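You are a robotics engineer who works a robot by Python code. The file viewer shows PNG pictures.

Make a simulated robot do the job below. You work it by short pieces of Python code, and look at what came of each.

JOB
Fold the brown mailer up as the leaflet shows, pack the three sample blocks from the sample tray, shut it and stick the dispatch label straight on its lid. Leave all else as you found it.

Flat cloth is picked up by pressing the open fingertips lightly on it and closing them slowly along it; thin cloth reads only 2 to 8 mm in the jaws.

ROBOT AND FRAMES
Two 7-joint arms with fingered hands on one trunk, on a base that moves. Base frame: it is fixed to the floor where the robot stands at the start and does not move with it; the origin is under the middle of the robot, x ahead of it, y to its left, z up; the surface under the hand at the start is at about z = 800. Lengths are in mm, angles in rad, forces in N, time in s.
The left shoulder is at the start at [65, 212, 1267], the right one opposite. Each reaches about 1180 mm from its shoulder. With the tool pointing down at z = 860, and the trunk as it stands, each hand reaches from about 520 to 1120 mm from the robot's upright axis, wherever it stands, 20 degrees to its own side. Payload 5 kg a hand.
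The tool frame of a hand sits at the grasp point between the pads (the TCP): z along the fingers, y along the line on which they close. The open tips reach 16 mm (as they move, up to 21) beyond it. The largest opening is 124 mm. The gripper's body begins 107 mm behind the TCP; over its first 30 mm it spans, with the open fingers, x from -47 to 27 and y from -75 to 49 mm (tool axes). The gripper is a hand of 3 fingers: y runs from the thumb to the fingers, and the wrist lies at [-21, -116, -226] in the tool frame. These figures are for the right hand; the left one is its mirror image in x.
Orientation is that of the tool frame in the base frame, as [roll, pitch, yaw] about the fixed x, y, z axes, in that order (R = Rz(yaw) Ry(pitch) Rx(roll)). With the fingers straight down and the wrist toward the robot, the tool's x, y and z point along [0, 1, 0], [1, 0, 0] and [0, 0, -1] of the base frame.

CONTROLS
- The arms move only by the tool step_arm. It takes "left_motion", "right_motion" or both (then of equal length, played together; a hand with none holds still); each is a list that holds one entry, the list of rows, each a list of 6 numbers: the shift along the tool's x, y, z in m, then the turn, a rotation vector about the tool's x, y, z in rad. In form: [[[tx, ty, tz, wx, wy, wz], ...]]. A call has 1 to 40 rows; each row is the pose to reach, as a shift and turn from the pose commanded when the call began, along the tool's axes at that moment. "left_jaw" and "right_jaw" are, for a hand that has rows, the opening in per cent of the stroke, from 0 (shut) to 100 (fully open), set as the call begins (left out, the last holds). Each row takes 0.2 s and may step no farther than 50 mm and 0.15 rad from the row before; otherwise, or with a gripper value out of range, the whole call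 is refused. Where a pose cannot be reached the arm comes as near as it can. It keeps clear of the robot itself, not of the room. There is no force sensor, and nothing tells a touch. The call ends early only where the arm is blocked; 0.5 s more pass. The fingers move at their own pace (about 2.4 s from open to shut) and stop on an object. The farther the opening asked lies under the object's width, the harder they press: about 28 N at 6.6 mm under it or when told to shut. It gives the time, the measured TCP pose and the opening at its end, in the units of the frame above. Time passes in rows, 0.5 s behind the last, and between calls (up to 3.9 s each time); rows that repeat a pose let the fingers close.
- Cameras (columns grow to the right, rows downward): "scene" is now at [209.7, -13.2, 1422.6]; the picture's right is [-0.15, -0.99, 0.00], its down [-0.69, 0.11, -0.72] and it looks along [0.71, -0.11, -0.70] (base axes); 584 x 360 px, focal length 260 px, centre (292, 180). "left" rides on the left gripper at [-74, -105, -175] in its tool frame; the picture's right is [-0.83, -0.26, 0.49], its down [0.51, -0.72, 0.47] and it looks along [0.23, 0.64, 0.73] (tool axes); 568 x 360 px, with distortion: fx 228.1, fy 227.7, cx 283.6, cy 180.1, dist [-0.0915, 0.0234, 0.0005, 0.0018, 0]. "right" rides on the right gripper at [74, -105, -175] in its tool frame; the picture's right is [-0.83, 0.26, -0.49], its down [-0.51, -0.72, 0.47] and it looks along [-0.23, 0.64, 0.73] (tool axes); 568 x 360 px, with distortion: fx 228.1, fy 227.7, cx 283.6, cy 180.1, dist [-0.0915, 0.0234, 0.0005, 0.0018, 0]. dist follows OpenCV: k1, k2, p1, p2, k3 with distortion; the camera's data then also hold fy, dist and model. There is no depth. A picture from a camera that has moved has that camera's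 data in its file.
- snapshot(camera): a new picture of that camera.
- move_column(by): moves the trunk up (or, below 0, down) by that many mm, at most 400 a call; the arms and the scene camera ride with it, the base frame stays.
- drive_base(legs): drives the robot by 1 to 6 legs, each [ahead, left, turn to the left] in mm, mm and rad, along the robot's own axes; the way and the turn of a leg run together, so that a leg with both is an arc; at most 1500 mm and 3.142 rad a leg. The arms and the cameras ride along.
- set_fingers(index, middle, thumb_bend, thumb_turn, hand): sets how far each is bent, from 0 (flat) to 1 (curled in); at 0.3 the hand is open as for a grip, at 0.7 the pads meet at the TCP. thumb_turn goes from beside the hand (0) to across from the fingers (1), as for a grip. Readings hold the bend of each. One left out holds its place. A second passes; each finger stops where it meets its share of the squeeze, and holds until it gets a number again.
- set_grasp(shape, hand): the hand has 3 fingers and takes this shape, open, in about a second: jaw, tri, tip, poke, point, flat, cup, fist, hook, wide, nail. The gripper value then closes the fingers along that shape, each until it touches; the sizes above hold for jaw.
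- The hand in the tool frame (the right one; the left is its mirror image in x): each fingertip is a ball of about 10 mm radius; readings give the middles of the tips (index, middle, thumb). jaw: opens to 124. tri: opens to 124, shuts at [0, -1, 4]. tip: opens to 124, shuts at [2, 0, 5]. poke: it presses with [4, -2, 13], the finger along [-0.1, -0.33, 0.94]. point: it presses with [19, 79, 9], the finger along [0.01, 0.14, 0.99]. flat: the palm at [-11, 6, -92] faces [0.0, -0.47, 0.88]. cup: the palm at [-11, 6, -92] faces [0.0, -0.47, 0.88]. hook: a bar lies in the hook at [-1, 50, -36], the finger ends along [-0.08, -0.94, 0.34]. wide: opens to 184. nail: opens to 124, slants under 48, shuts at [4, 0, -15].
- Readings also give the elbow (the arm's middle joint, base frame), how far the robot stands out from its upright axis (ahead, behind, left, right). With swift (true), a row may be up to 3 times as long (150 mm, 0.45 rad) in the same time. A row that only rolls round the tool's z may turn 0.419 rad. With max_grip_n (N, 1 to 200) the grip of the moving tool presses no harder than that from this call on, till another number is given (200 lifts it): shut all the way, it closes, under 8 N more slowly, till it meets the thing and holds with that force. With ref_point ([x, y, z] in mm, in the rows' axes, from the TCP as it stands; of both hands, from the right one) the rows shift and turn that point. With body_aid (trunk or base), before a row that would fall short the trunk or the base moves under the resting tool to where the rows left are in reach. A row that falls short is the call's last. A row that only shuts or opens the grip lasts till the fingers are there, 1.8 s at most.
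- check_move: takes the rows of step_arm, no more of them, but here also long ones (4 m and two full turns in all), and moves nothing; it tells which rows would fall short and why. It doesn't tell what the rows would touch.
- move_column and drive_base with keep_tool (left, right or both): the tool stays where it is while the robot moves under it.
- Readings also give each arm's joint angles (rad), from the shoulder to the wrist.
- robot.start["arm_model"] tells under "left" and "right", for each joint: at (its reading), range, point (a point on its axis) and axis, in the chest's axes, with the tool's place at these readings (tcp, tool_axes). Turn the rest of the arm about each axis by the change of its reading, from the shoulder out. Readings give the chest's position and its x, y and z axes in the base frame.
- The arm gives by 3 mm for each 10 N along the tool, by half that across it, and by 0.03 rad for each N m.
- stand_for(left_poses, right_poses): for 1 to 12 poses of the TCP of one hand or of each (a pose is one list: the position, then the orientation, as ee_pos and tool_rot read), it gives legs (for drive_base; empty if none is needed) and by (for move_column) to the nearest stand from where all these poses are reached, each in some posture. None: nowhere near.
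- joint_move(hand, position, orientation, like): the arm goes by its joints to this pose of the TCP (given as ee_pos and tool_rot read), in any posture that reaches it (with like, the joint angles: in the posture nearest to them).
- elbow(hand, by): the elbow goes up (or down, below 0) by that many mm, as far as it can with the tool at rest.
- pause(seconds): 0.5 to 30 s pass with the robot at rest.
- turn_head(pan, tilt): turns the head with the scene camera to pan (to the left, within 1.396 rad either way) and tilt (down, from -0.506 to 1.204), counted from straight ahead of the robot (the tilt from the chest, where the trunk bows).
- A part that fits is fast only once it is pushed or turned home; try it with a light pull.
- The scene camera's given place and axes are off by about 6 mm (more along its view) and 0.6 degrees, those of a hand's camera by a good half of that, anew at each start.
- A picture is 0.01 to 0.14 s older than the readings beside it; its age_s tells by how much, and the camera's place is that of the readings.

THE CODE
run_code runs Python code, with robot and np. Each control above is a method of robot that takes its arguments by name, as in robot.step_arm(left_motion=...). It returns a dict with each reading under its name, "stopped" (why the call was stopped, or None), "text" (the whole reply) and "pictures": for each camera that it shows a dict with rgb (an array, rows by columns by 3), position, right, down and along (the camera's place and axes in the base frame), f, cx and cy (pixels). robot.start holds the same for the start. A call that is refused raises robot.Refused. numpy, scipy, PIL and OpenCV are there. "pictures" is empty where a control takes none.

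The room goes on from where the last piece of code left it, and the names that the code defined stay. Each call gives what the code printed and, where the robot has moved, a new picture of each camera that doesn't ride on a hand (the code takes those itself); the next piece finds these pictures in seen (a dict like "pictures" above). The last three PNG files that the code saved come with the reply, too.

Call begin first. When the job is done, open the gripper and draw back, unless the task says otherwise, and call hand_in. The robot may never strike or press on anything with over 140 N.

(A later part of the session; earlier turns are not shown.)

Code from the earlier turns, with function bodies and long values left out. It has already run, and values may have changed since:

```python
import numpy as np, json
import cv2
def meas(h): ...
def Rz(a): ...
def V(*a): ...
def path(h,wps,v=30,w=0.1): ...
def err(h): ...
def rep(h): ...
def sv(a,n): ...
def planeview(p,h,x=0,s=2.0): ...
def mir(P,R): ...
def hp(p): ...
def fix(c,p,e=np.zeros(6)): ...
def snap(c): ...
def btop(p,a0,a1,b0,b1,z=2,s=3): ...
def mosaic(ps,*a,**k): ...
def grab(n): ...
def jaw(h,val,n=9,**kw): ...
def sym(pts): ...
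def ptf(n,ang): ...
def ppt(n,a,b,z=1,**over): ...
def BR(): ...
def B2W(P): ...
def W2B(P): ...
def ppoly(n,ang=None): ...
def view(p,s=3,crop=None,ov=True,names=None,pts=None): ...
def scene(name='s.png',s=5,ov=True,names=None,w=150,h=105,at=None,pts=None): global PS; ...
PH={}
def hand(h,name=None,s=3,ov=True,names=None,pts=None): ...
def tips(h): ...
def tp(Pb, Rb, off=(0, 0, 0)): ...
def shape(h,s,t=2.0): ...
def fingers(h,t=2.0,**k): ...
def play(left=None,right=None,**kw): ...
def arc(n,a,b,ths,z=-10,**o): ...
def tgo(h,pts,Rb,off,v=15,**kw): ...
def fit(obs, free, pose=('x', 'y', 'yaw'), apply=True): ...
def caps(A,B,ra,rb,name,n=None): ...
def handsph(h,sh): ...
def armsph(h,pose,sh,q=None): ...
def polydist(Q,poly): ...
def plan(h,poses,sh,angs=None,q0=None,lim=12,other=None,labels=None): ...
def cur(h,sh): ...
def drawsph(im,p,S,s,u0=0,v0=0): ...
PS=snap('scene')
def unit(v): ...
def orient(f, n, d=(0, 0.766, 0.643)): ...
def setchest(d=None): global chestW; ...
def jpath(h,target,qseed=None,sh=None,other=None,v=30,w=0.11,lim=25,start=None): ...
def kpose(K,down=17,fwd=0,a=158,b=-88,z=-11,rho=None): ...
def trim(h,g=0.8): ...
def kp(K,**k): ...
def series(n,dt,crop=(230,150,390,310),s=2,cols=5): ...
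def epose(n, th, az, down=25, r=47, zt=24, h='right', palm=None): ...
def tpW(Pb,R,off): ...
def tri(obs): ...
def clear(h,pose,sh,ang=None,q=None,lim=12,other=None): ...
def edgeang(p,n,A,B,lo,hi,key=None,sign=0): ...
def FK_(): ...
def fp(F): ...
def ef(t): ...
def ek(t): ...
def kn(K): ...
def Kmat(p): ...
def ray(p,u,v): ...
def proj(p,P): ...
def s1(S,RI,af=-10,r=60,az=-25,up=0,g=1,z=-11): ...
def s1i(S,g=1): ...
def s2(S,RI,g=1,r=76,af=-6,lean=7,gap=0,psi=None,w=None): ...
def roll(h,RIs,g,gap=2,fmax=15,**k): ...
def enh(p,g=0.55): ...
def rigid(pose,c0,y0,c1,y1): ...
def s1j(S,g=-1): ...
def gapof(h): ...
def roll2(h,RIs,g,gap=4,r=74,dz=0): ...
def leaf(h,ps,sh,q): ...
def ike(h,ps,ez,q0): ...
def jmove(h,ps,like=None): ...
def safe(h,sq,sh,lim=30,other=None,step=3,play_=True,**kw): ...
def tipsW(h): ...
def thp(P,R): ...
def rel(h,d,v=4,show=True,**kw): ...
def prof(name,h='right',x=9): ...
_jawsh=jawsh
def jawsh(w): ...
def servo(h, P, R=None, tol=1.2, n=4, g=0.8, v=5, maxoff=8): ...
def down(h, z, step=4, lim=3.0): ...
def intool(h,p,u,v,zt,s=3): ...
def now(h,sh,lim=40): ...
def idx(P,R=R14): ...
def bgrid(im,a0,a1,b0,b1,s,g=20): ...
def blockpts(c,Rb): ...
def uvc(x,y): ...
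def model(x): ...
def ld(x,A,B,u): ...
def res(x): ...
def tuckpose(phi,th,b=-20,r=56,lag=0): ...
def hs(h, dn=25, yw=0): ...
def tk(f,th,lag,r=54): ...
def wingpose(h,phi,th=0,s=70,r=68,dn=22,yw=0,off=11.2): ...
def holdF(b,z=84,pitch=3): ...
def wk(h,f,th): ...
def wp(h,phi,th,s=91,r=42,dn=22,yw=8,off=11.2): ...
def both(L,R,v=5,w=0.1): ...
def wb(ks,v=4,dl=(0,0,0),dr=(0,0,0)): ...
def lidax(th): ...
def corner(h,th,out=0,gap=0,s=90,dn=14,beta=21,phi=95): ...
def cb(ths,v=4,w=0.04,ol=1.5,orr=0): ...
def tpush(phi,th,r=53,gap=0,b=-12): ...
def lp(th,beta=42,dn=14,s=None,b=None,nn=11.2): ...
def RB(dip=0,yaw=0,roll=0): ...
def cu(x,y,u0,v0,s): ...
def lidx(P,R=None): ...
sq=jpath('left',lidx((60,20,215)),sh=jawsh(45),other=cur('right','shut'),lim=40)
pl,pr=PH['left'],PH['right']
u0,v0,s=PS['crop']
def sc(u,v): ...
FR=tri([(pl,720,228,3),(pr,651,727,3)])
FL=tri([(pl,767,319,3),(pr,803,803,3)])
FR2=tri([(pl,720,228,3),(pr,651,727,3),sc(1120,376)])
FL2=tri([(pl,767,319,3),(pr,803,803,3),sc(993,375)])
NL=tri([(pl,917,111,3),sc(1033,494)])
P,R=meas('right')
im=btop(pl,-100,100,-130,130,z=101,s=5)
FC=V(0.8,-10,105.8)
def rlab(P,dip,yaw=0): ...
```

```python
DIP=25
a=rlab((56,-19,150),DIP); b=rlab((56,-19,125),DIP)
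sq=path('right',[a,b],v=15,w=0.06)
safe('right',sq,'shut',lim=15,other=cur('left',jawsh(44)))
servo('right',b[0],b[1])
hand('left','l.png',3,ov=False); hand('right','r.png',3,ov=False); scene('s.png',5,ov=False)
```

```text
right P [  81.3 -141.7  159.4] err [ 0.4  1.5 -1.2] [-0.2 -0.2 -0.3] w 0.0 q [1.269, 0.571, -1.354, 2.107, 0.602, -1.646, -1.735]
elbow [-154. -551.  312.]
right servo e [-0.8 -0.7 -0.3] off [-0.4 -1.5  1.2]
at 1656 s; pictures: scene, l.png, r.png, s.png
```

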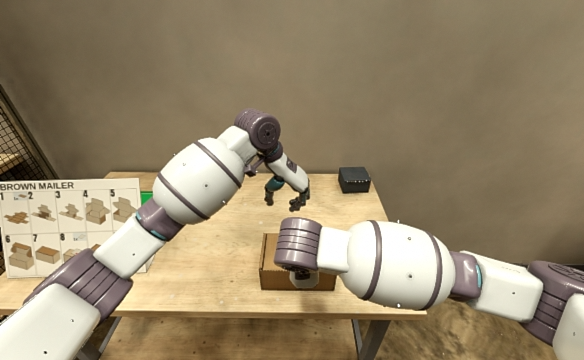

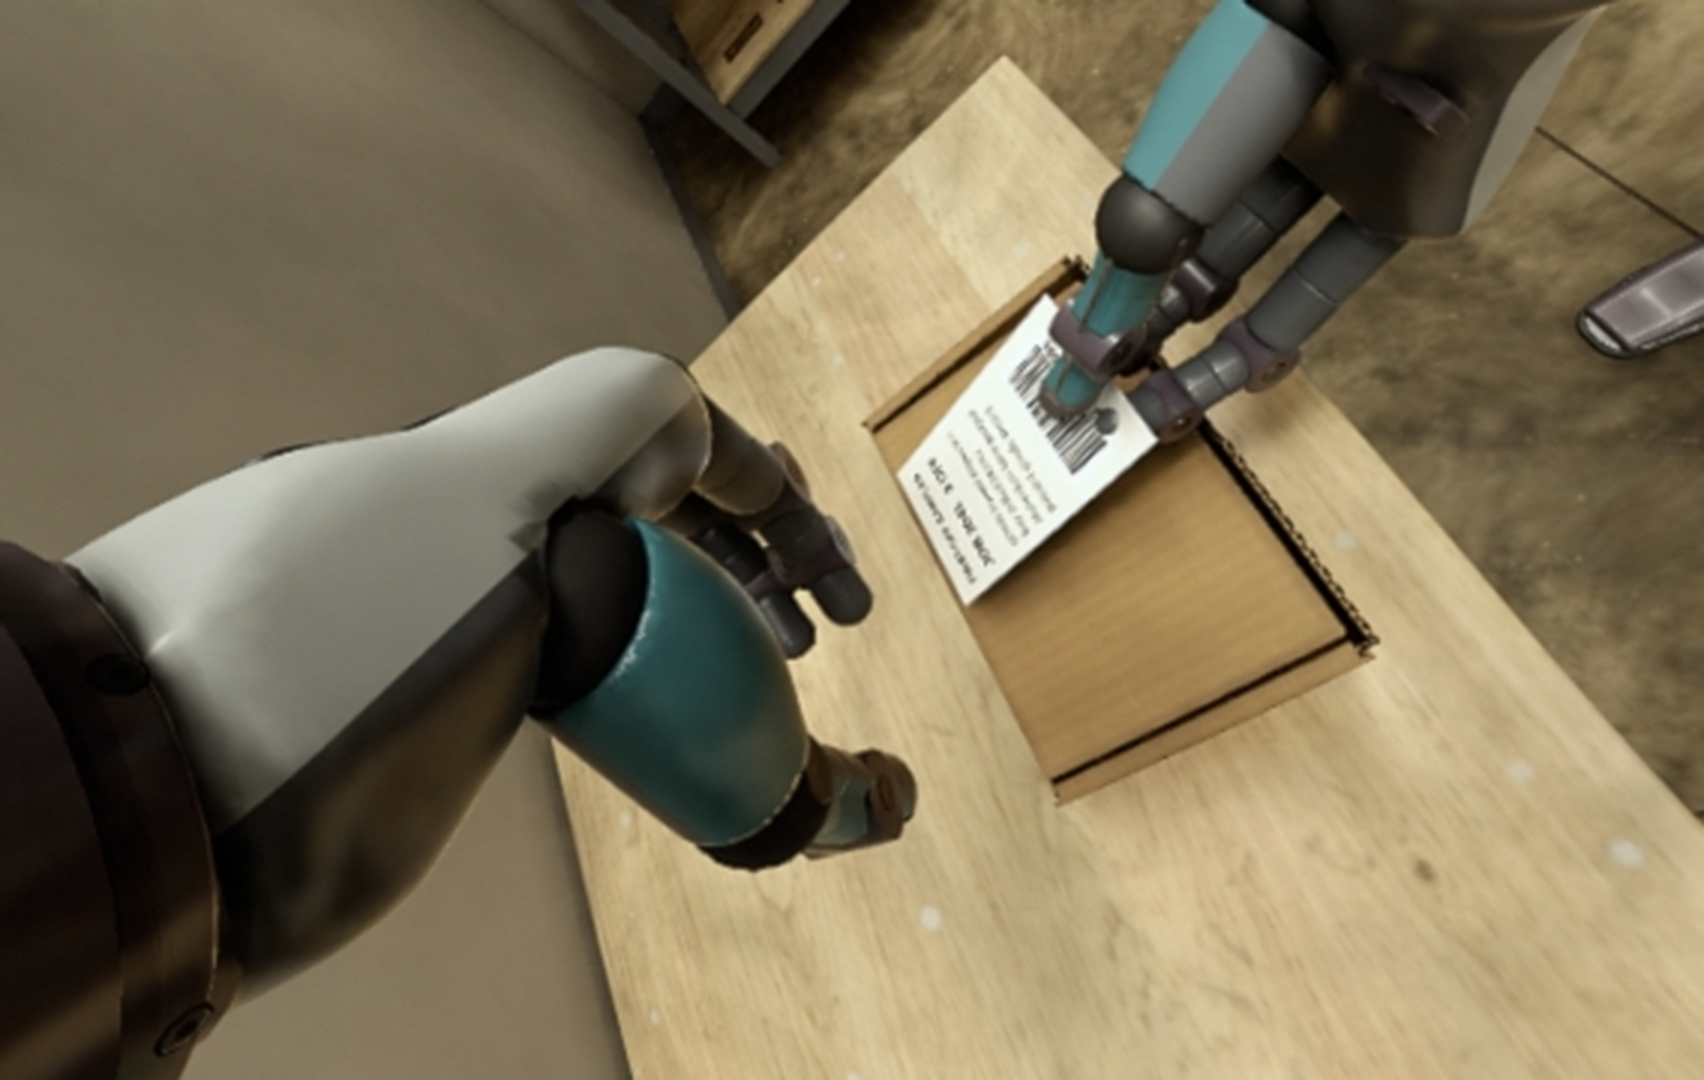

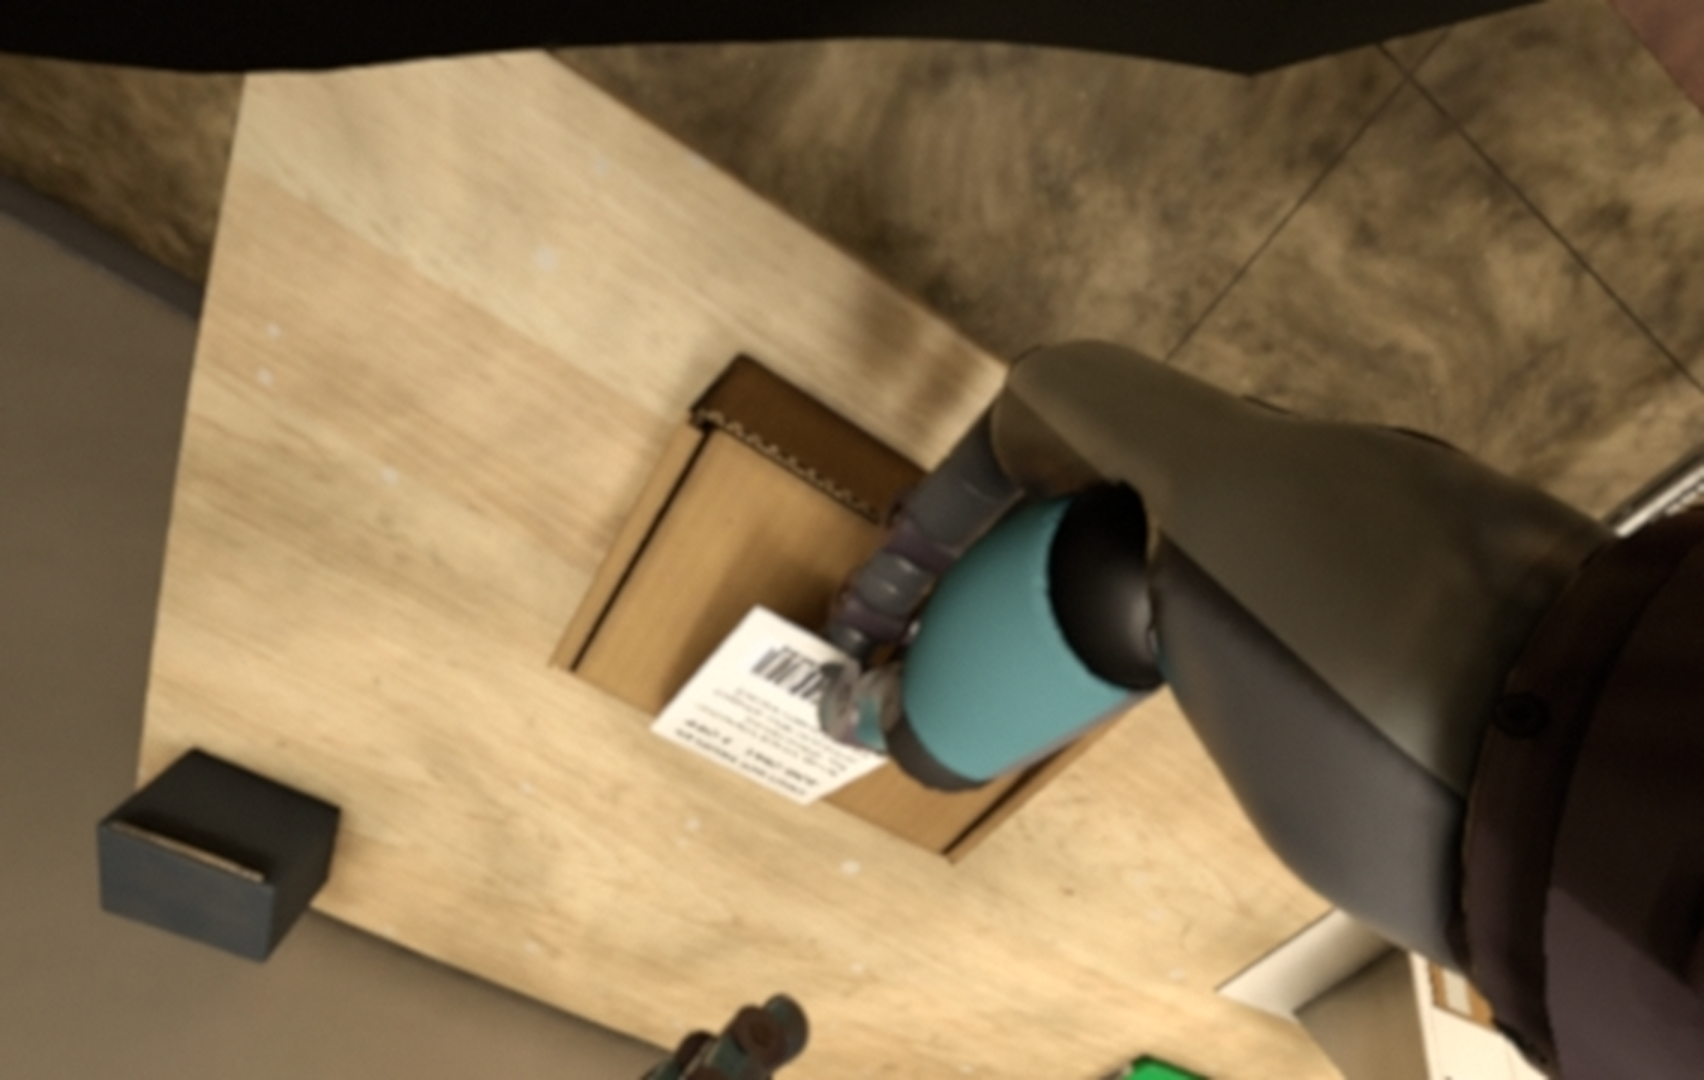

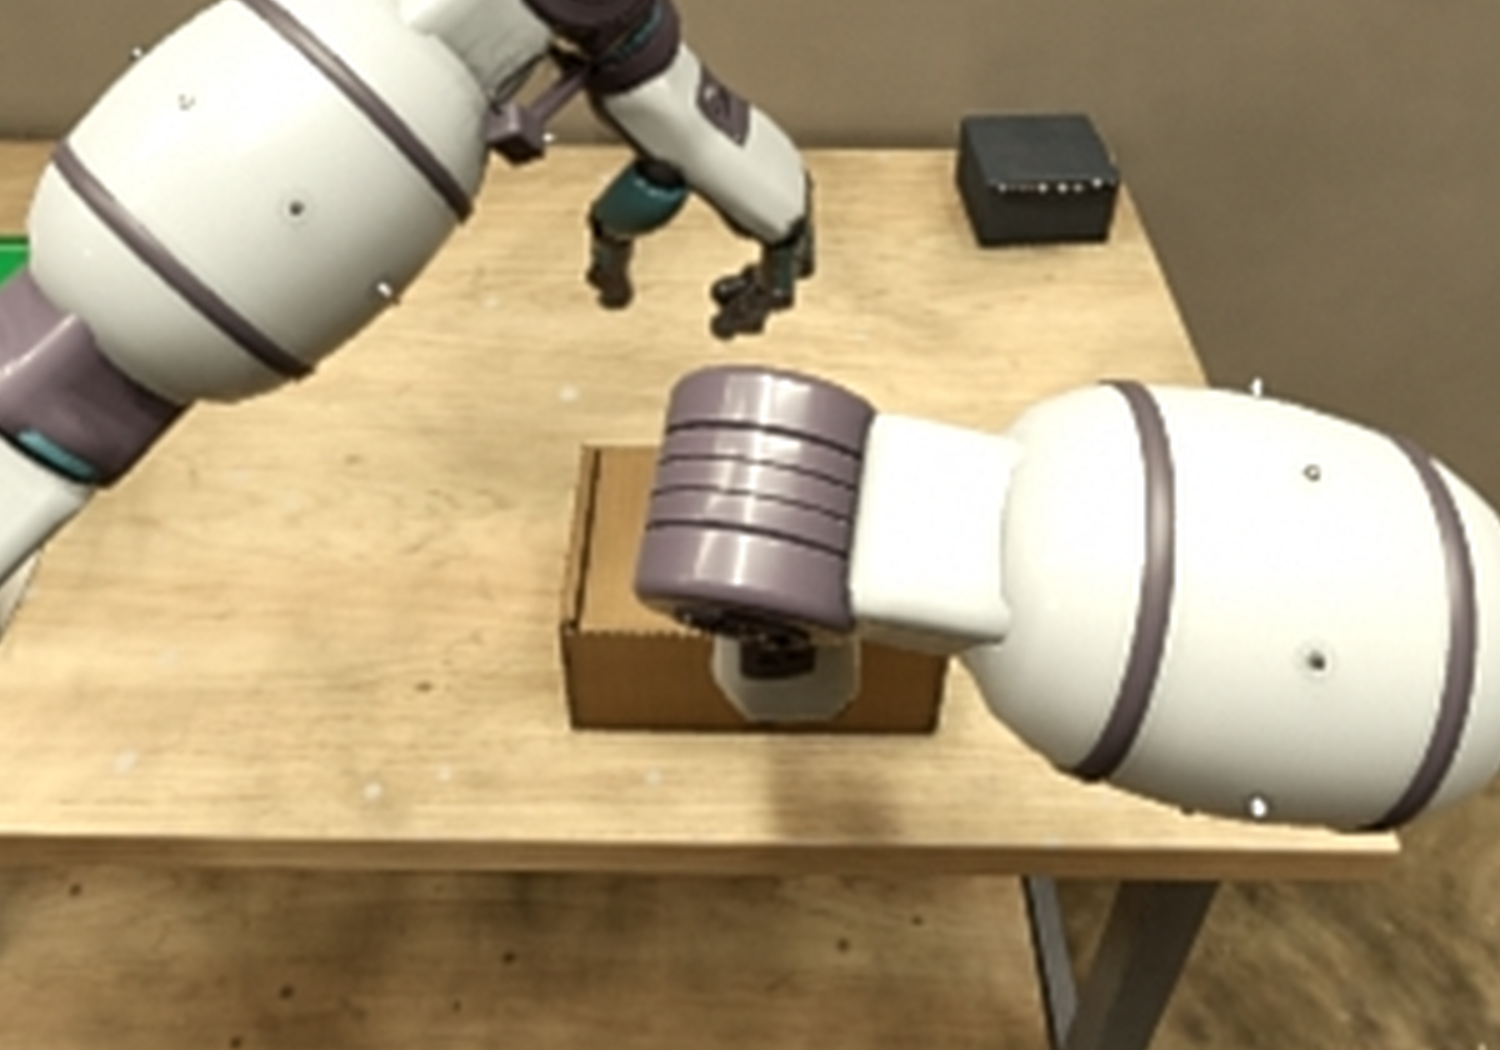

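```python
pl,pr=PH['left'],PH['right']
P,R=meas('right')
for n,a,b in (('FR',(897,474),(650,727)),('FL',(967,605),(803,803)),('NR',(1046,293),(756,605)),('lidBR',(877,432),(575,673)),('lidBL',(1054,777),(943,852)),('lidFR',(1079,284),(713,430))):
    X=tri([(pl,*a,3),(pr,*b,3)]); print(n,W2B(X).round(1),((X-P)@R).round(1))
print(W2B(P+R@FC).round(1))
sv(np.hstack([view(pl,8,(280,80,400,215),False),view(pr,8,(180,150,275,285),False)]),'z.png')
```

```text
FR [ 53.4 -58.2 125.5] [ 38.9  -9.7 104. ]
FL [ 53.6  16.2 124.7] [-35.5  -9.1 104.2]
NR [-50.6 -58.8 166.3] [39.8 -3.  -7.6]
lidBR [ 58.3 -94.9 111.8] [ 75.5   0.7 114.3]
lidBL [ 59.4  97.  109.6] [-116.4    2.1  115.5]
lidFR [-64.2 -95.6 100.6] [76.6 62.4  7.9]
[ 55.3 -20.1 124.9]
at 1656 s; pictures: z.png
```

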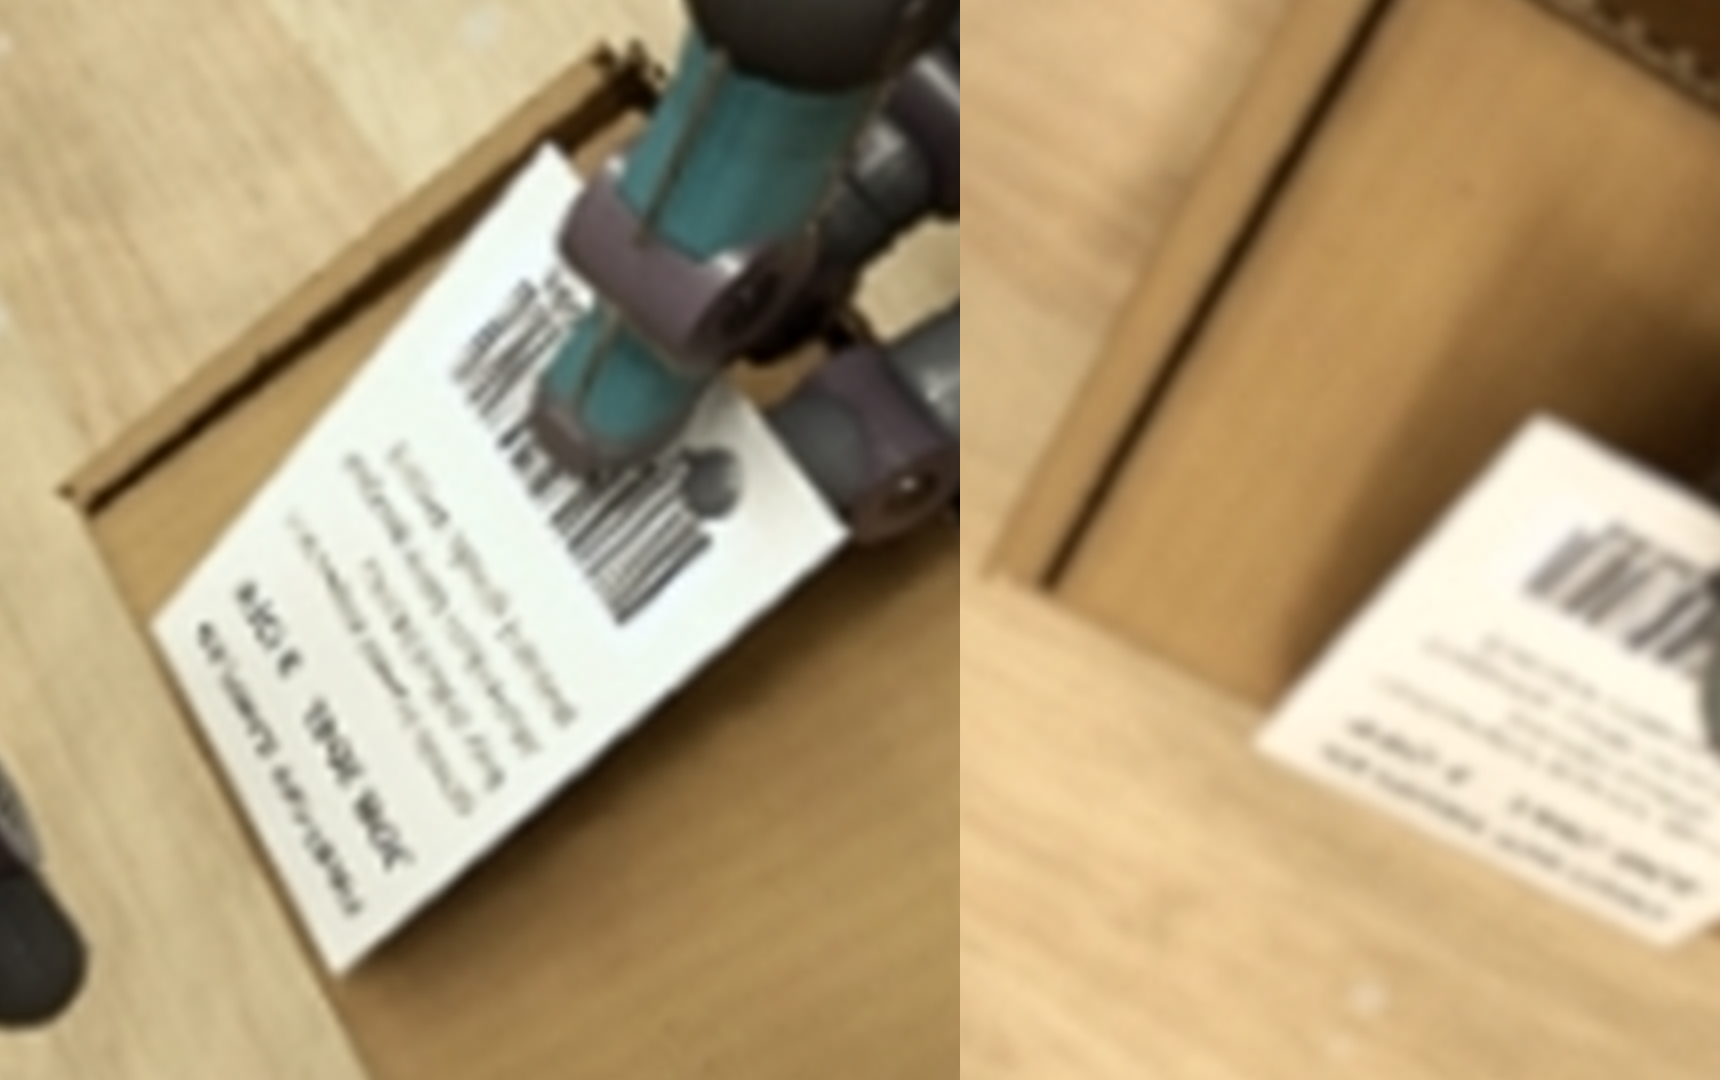

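```python
from scipy import ndimage as ndi
def labmask(p):
    g=p['rgb'].astype(float); sub=g[190:280,205:305]
    return np.clip((sub[...,2]-170)/(225-170),0,1)
def labstat():
    p=snap('right'); PH['right']=p; m=labmask(p); yy,xx=np.mgrid[:m.shape[0],:m.shape[1]]
    return round(m.sum(),1), round((m*xx).sum()/m.sum(),2), round((m*yy).sum()/m.sum(),2)
FC=V(1.5,-9.6,104.5)
print(labstat())
t=rlab((55,-19,116),DIP); servo('right',t[0],t[1],v=3)
def fc(): P,R=meas('right'); return W2B(P+R@FC).round(1)
print(fc(),labstat())
for i in range(2):
    rel('right',(0,0,-3),3,show=False); print(fc(),err('right')[0],labstat())
now('right','shut',15)
hand('left','l.png',3,ov=False); pl,pr=PH['left'],PH['right']
sv(np.hstack([view(pl,8,(280,80,400,215),False),view(pr,8,(180,150,275,285),False)]),'z.png')
```

```text
(np.float64(1486.2), np.float64(47.96), np.float64(45.21))
right servo e [-1.  -0.1 -0.4] off [-0.8  0.9  0.9]
[ 54.  -19.7 115.9] (np.float64(1836.5), np.float64(48.51), np.float64(46.65))
[ 53.3 -19.4 113.8] [-1.  -0.7 -0.3] (np.float64(1203.4), np.float64(48.16), np.float64(44.47))
[ 53.5 -20.3 109.2] [-0.8 -1.5 -1.9] (np.float64(1781.4), np.float64(48.61), np.float64(46.44))
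right [  80. -143.  144.] el [-160. -555.  308.] F/mid2:12
at 1659 s; pictures: scene, l.png, z.png
```

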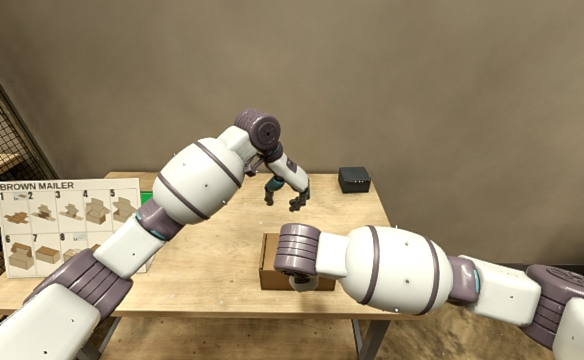

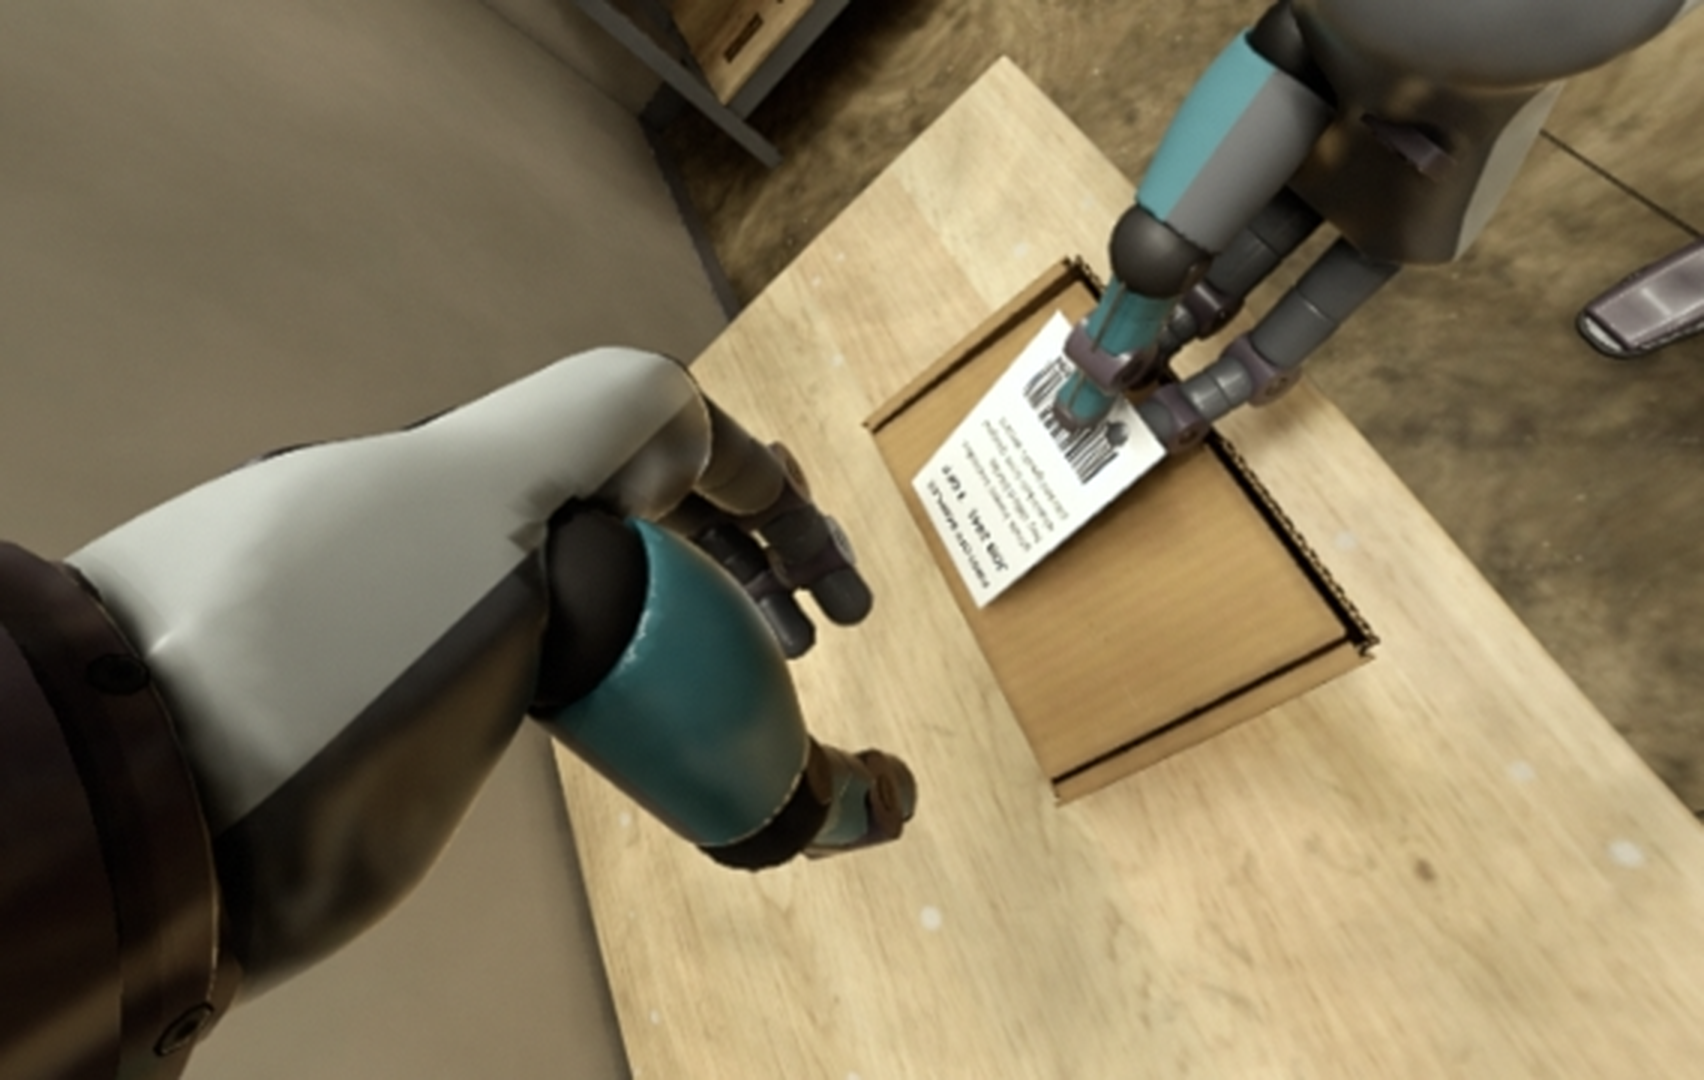

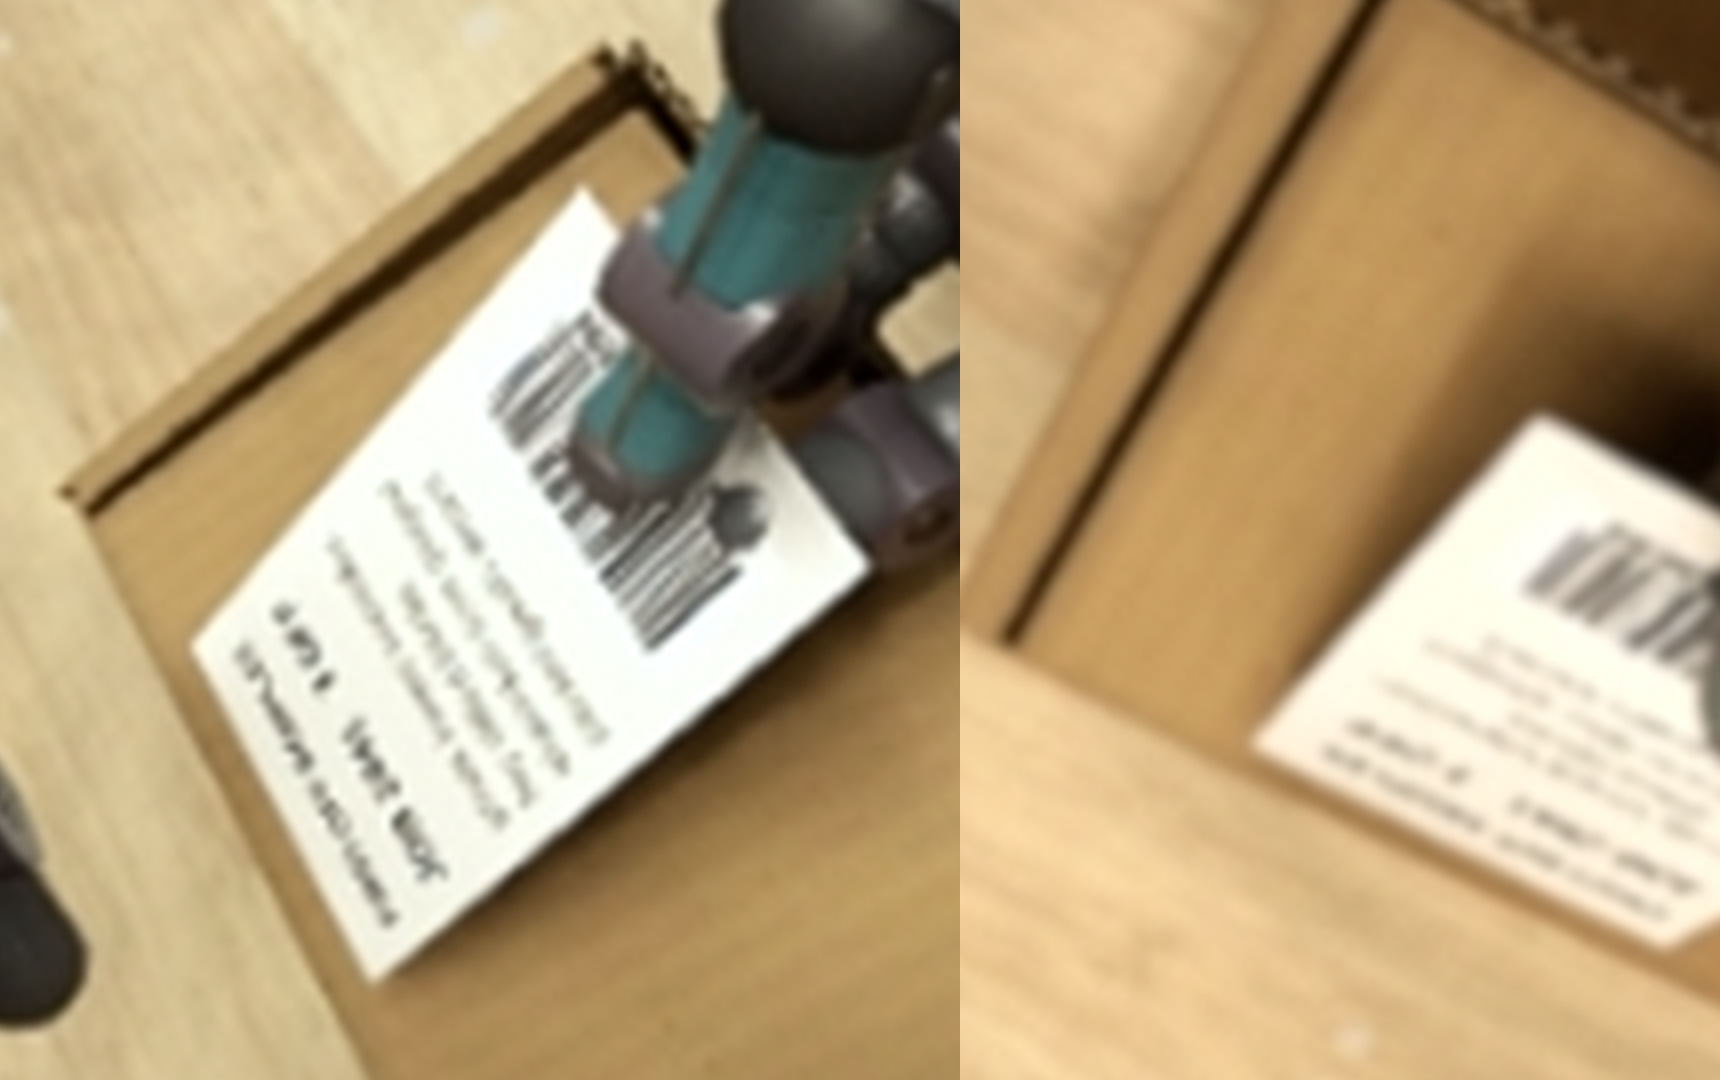

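```python
def patch(p): 
    g=p['rgb'].astype(np.float32).mean(2); g=cv2.resize(g[228:266,218:276],None,fx=8,fy=8,interpolation=cv2.INTER_CUBIC); return g
REF=patch(PH['right'])
def labshift():
    PH['right']=snap('right'); g=patch(PH['right'])
    M=np.zeros(REF.shape,np.uint8); 
    poly=((np.array([[222,241],[229,233],[274,252],[267,262]])-[218,228])*8).astype(np.int32); cv2.fillPoly(M,[poly],1)
    ys,xs=np.nonzero(M); best=None; a=REF[ys,xs]; a=(a-a.mean())/a.std()
    gp=np.pad(g,30,mode='edge')
    for dy in range(-28,29):
        for dx in range(-28,29,1):
            b=gp[ys[::7]+dy+30,xs[::7]+dx+30]; c=((b-b.mean())/b.std()*a[::7]).mean()
            if best is None or c>best[0]: best=(round(float(c),2),dx/8,dy/8)
    return best
rel('right',(3,1,0),3,show=False); print(fc(),err('right')[0],labshift())
for i in range(4):
    rel('right',(0,0,-2),2,show=False); s_=labshift(); print(fc(),err('right')[0],s_)
    if abs(s_[1])+abs(s_[2])>0.6: break
now('right','shut',15)
hand('left','l.png',3,ov=False); pl,pr=PH['left'],PH['right']
sv(np.hstack([view(pl,8,(280,80,400,215),False),view(pr,8,(180,150,275,285),False)]),'z.png')
```

```text
[ 56.8 -19.4 108.3] [-0.4 -1.7 -2.8] (0.99, 0.125, 0.125)
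[ 57.2 -19.7 105.2] [-0.1 -1.9 -3.9] (0.95, -0.25, 1.125)
right [  83. -143.  140.] el [-161. -553.  306.] F/mid2:8 L/mid2:11 T/mid2:11
at 1660 s; pictures: scene, l.png, z.png
```

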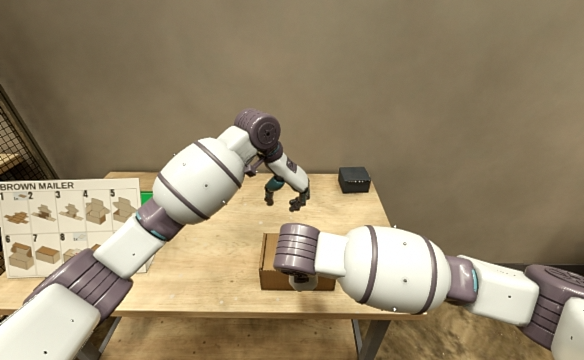

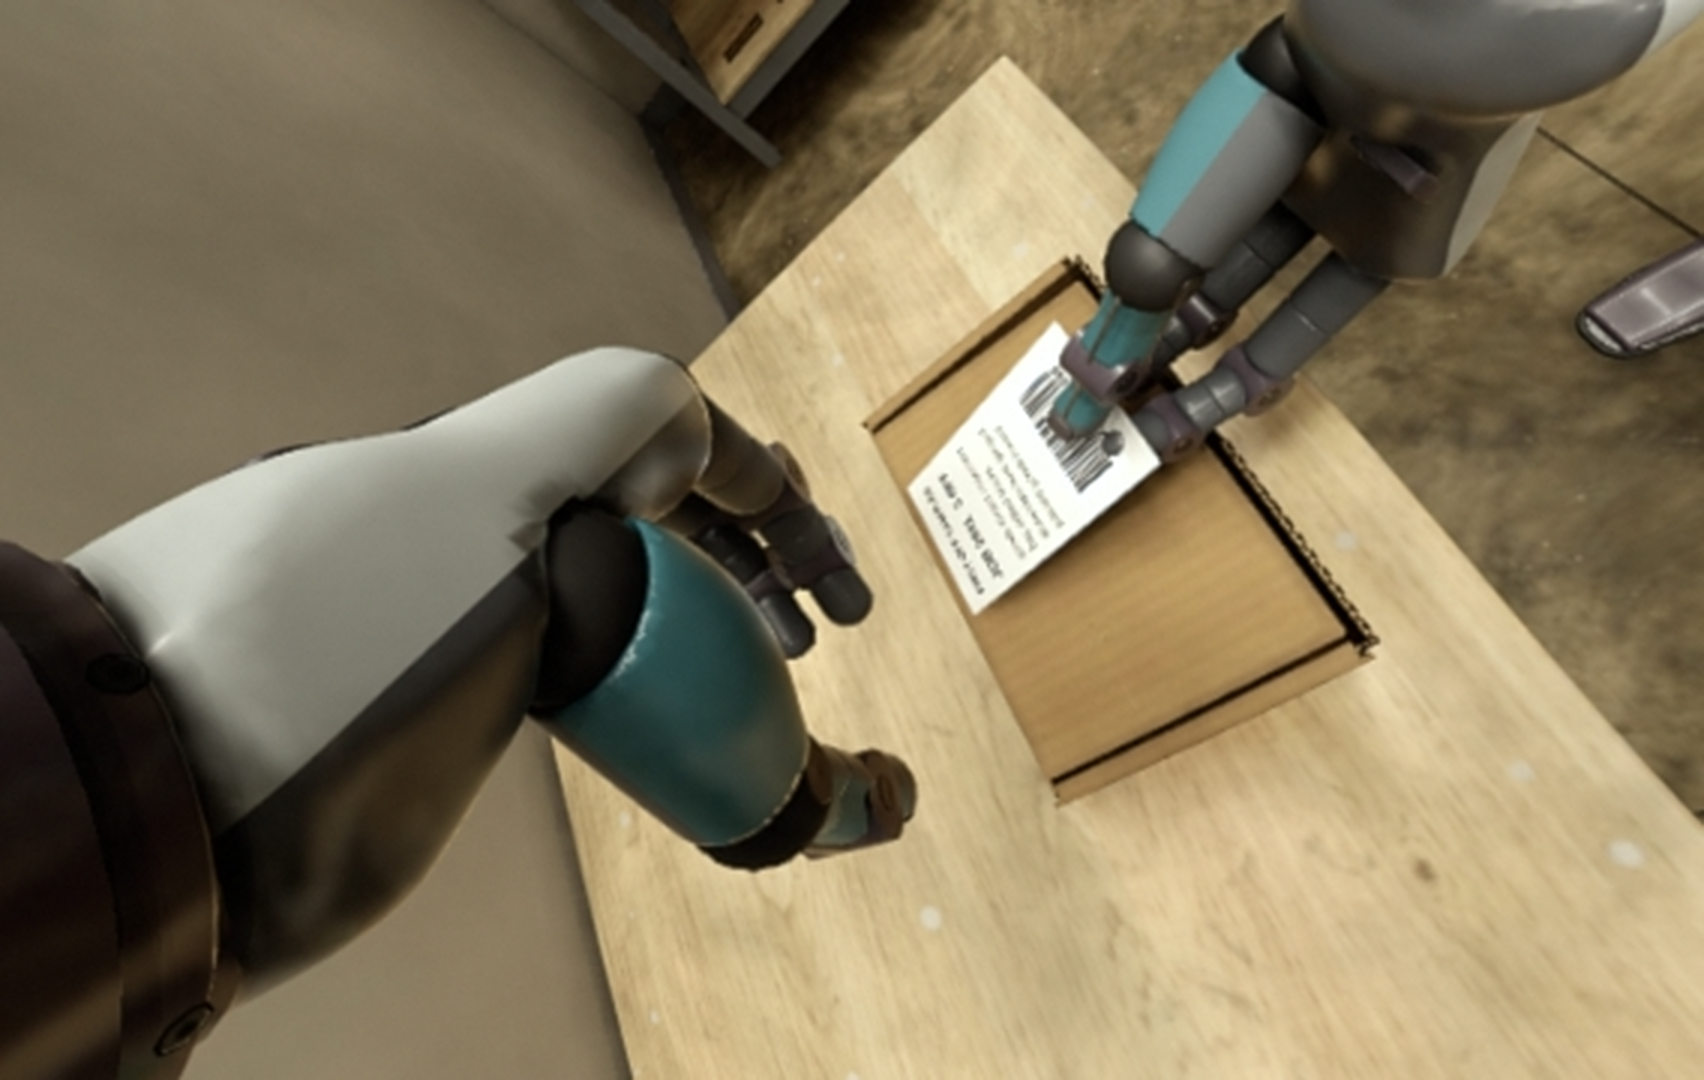

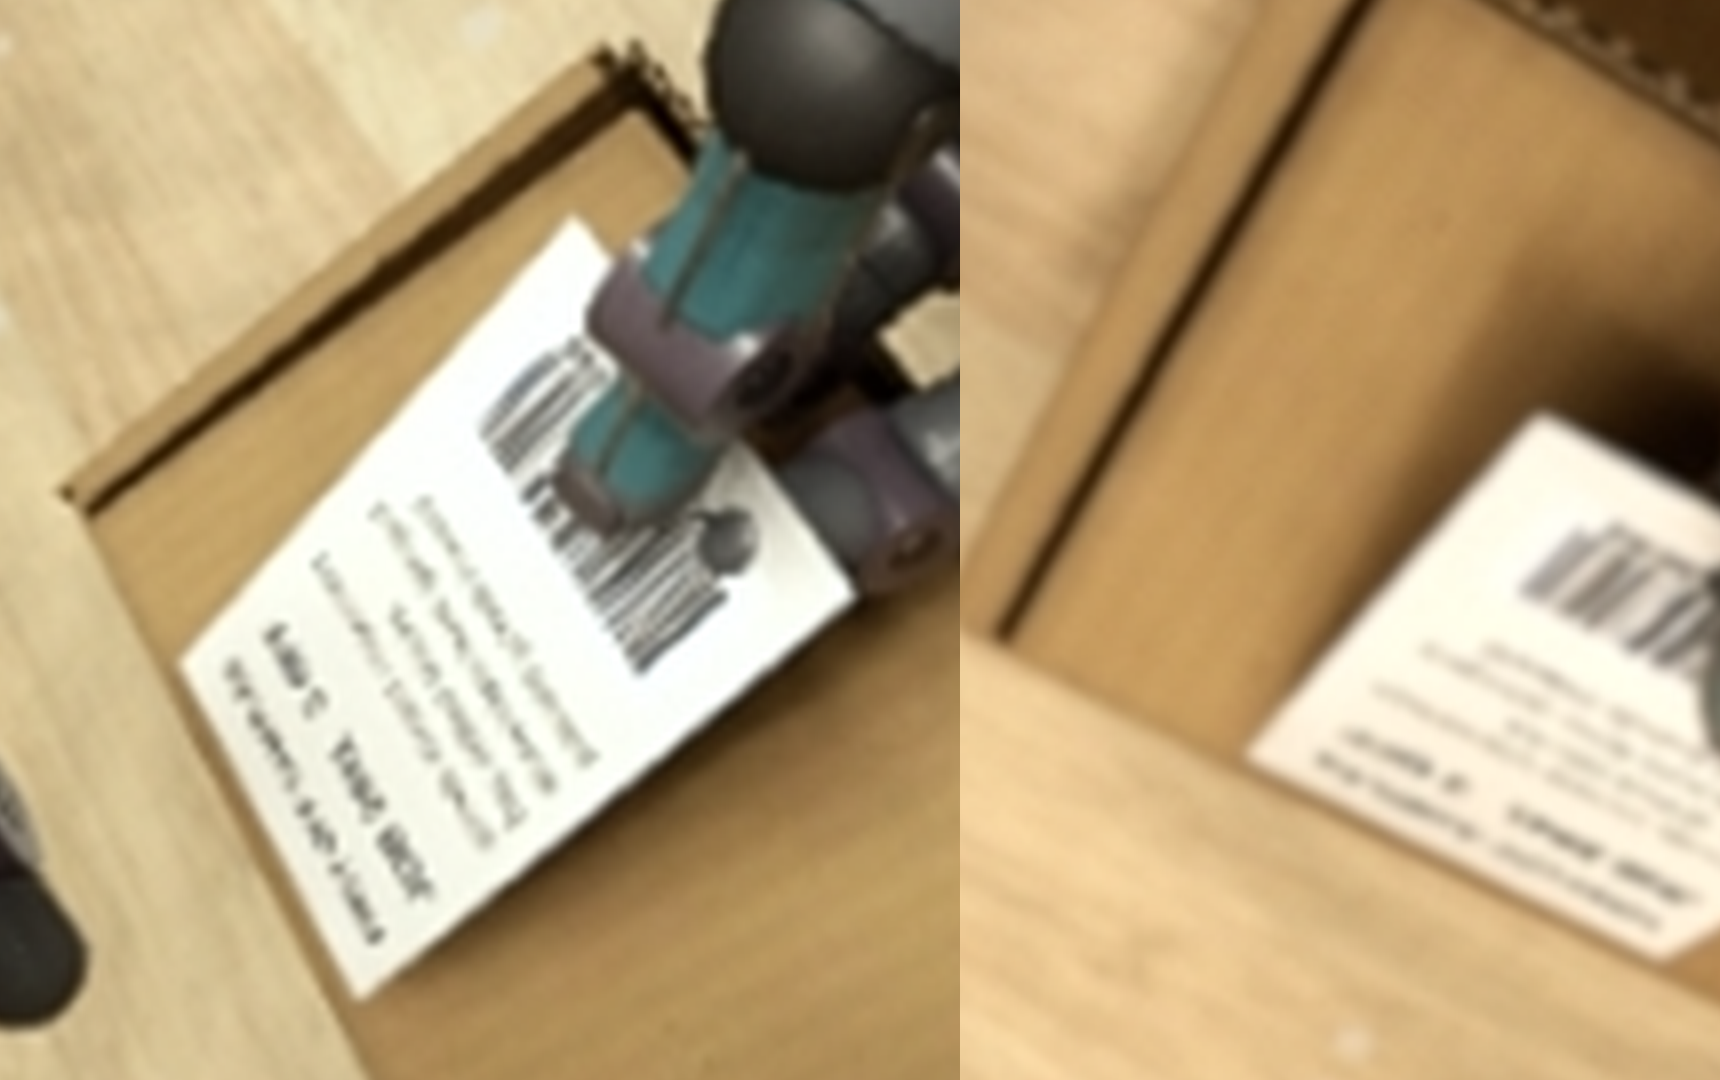

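```python
A=bgrid(btop(pl,-80,80,-120,120,z=107,s=7),-80,80,-120,120,7,10)
B=bgrid(btop(pr,30,80,-120,120,z=107,s=7),30,80,-120,120,7,10)
sv(np.vstack([B,A]),'t.png')
```

```text
at 1660 s; pictures: t.png
```

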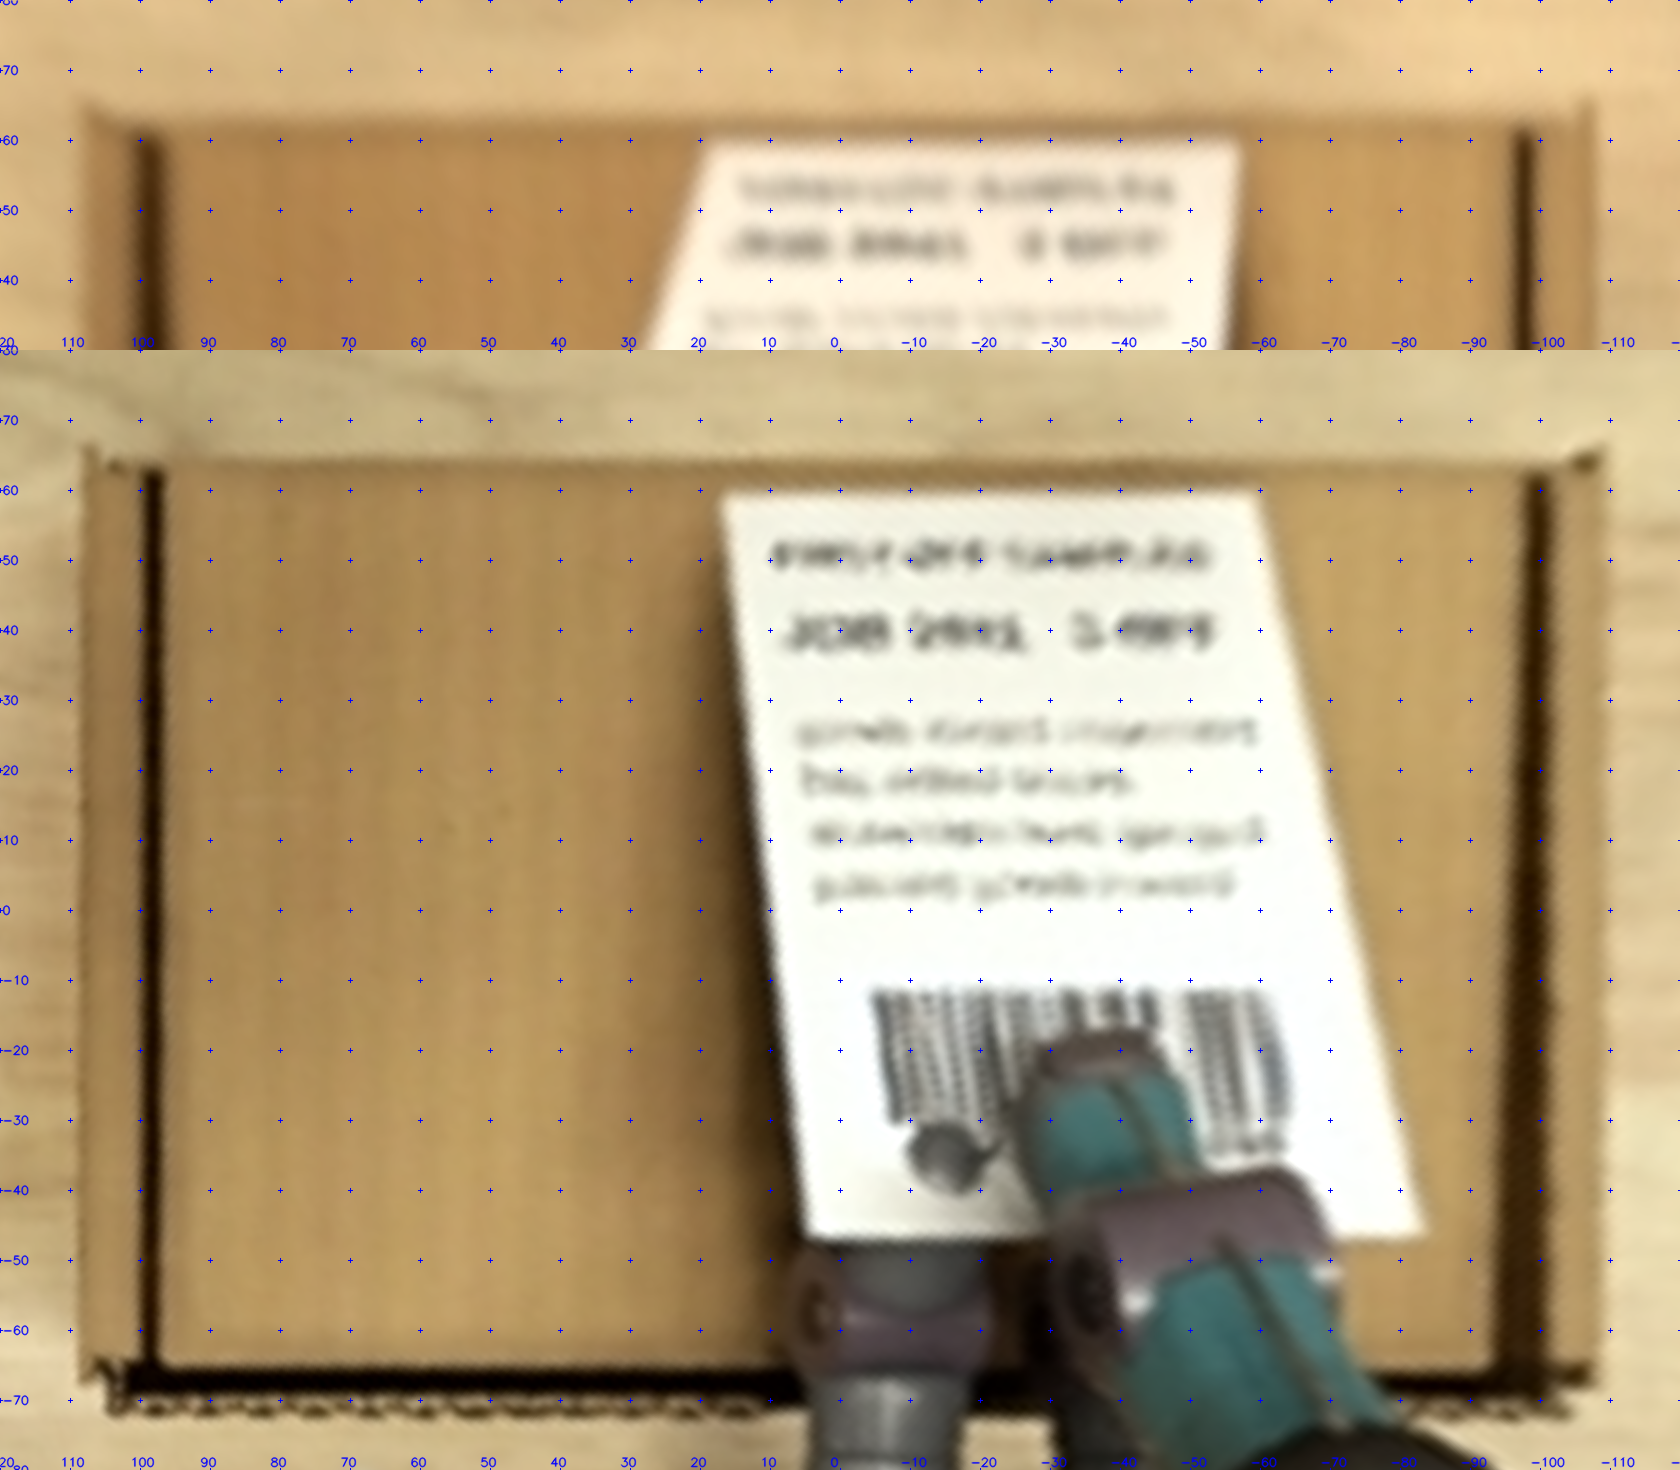

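```python
for i in range(3):
    rel('right',(0,0,3),3,show=False); print(fc(),err('right')[0],labshift())
    if fc()[2]>108.5: break
hand('left','l.png',3,ov=False); pl,pr=PH['left'],PH['right']
sv(np.hstack([view(pl,8,(280,80,400,215),False),view(pr,8,(180,150,275,285),False)]),'z.png')
```

```text
[ 56.9 -16.6 111.3] [-0.5  0.9 -0.8] (0.88, -0.25, 0.375)
at 1660 s; pictures: scene, l.png, z.png
```

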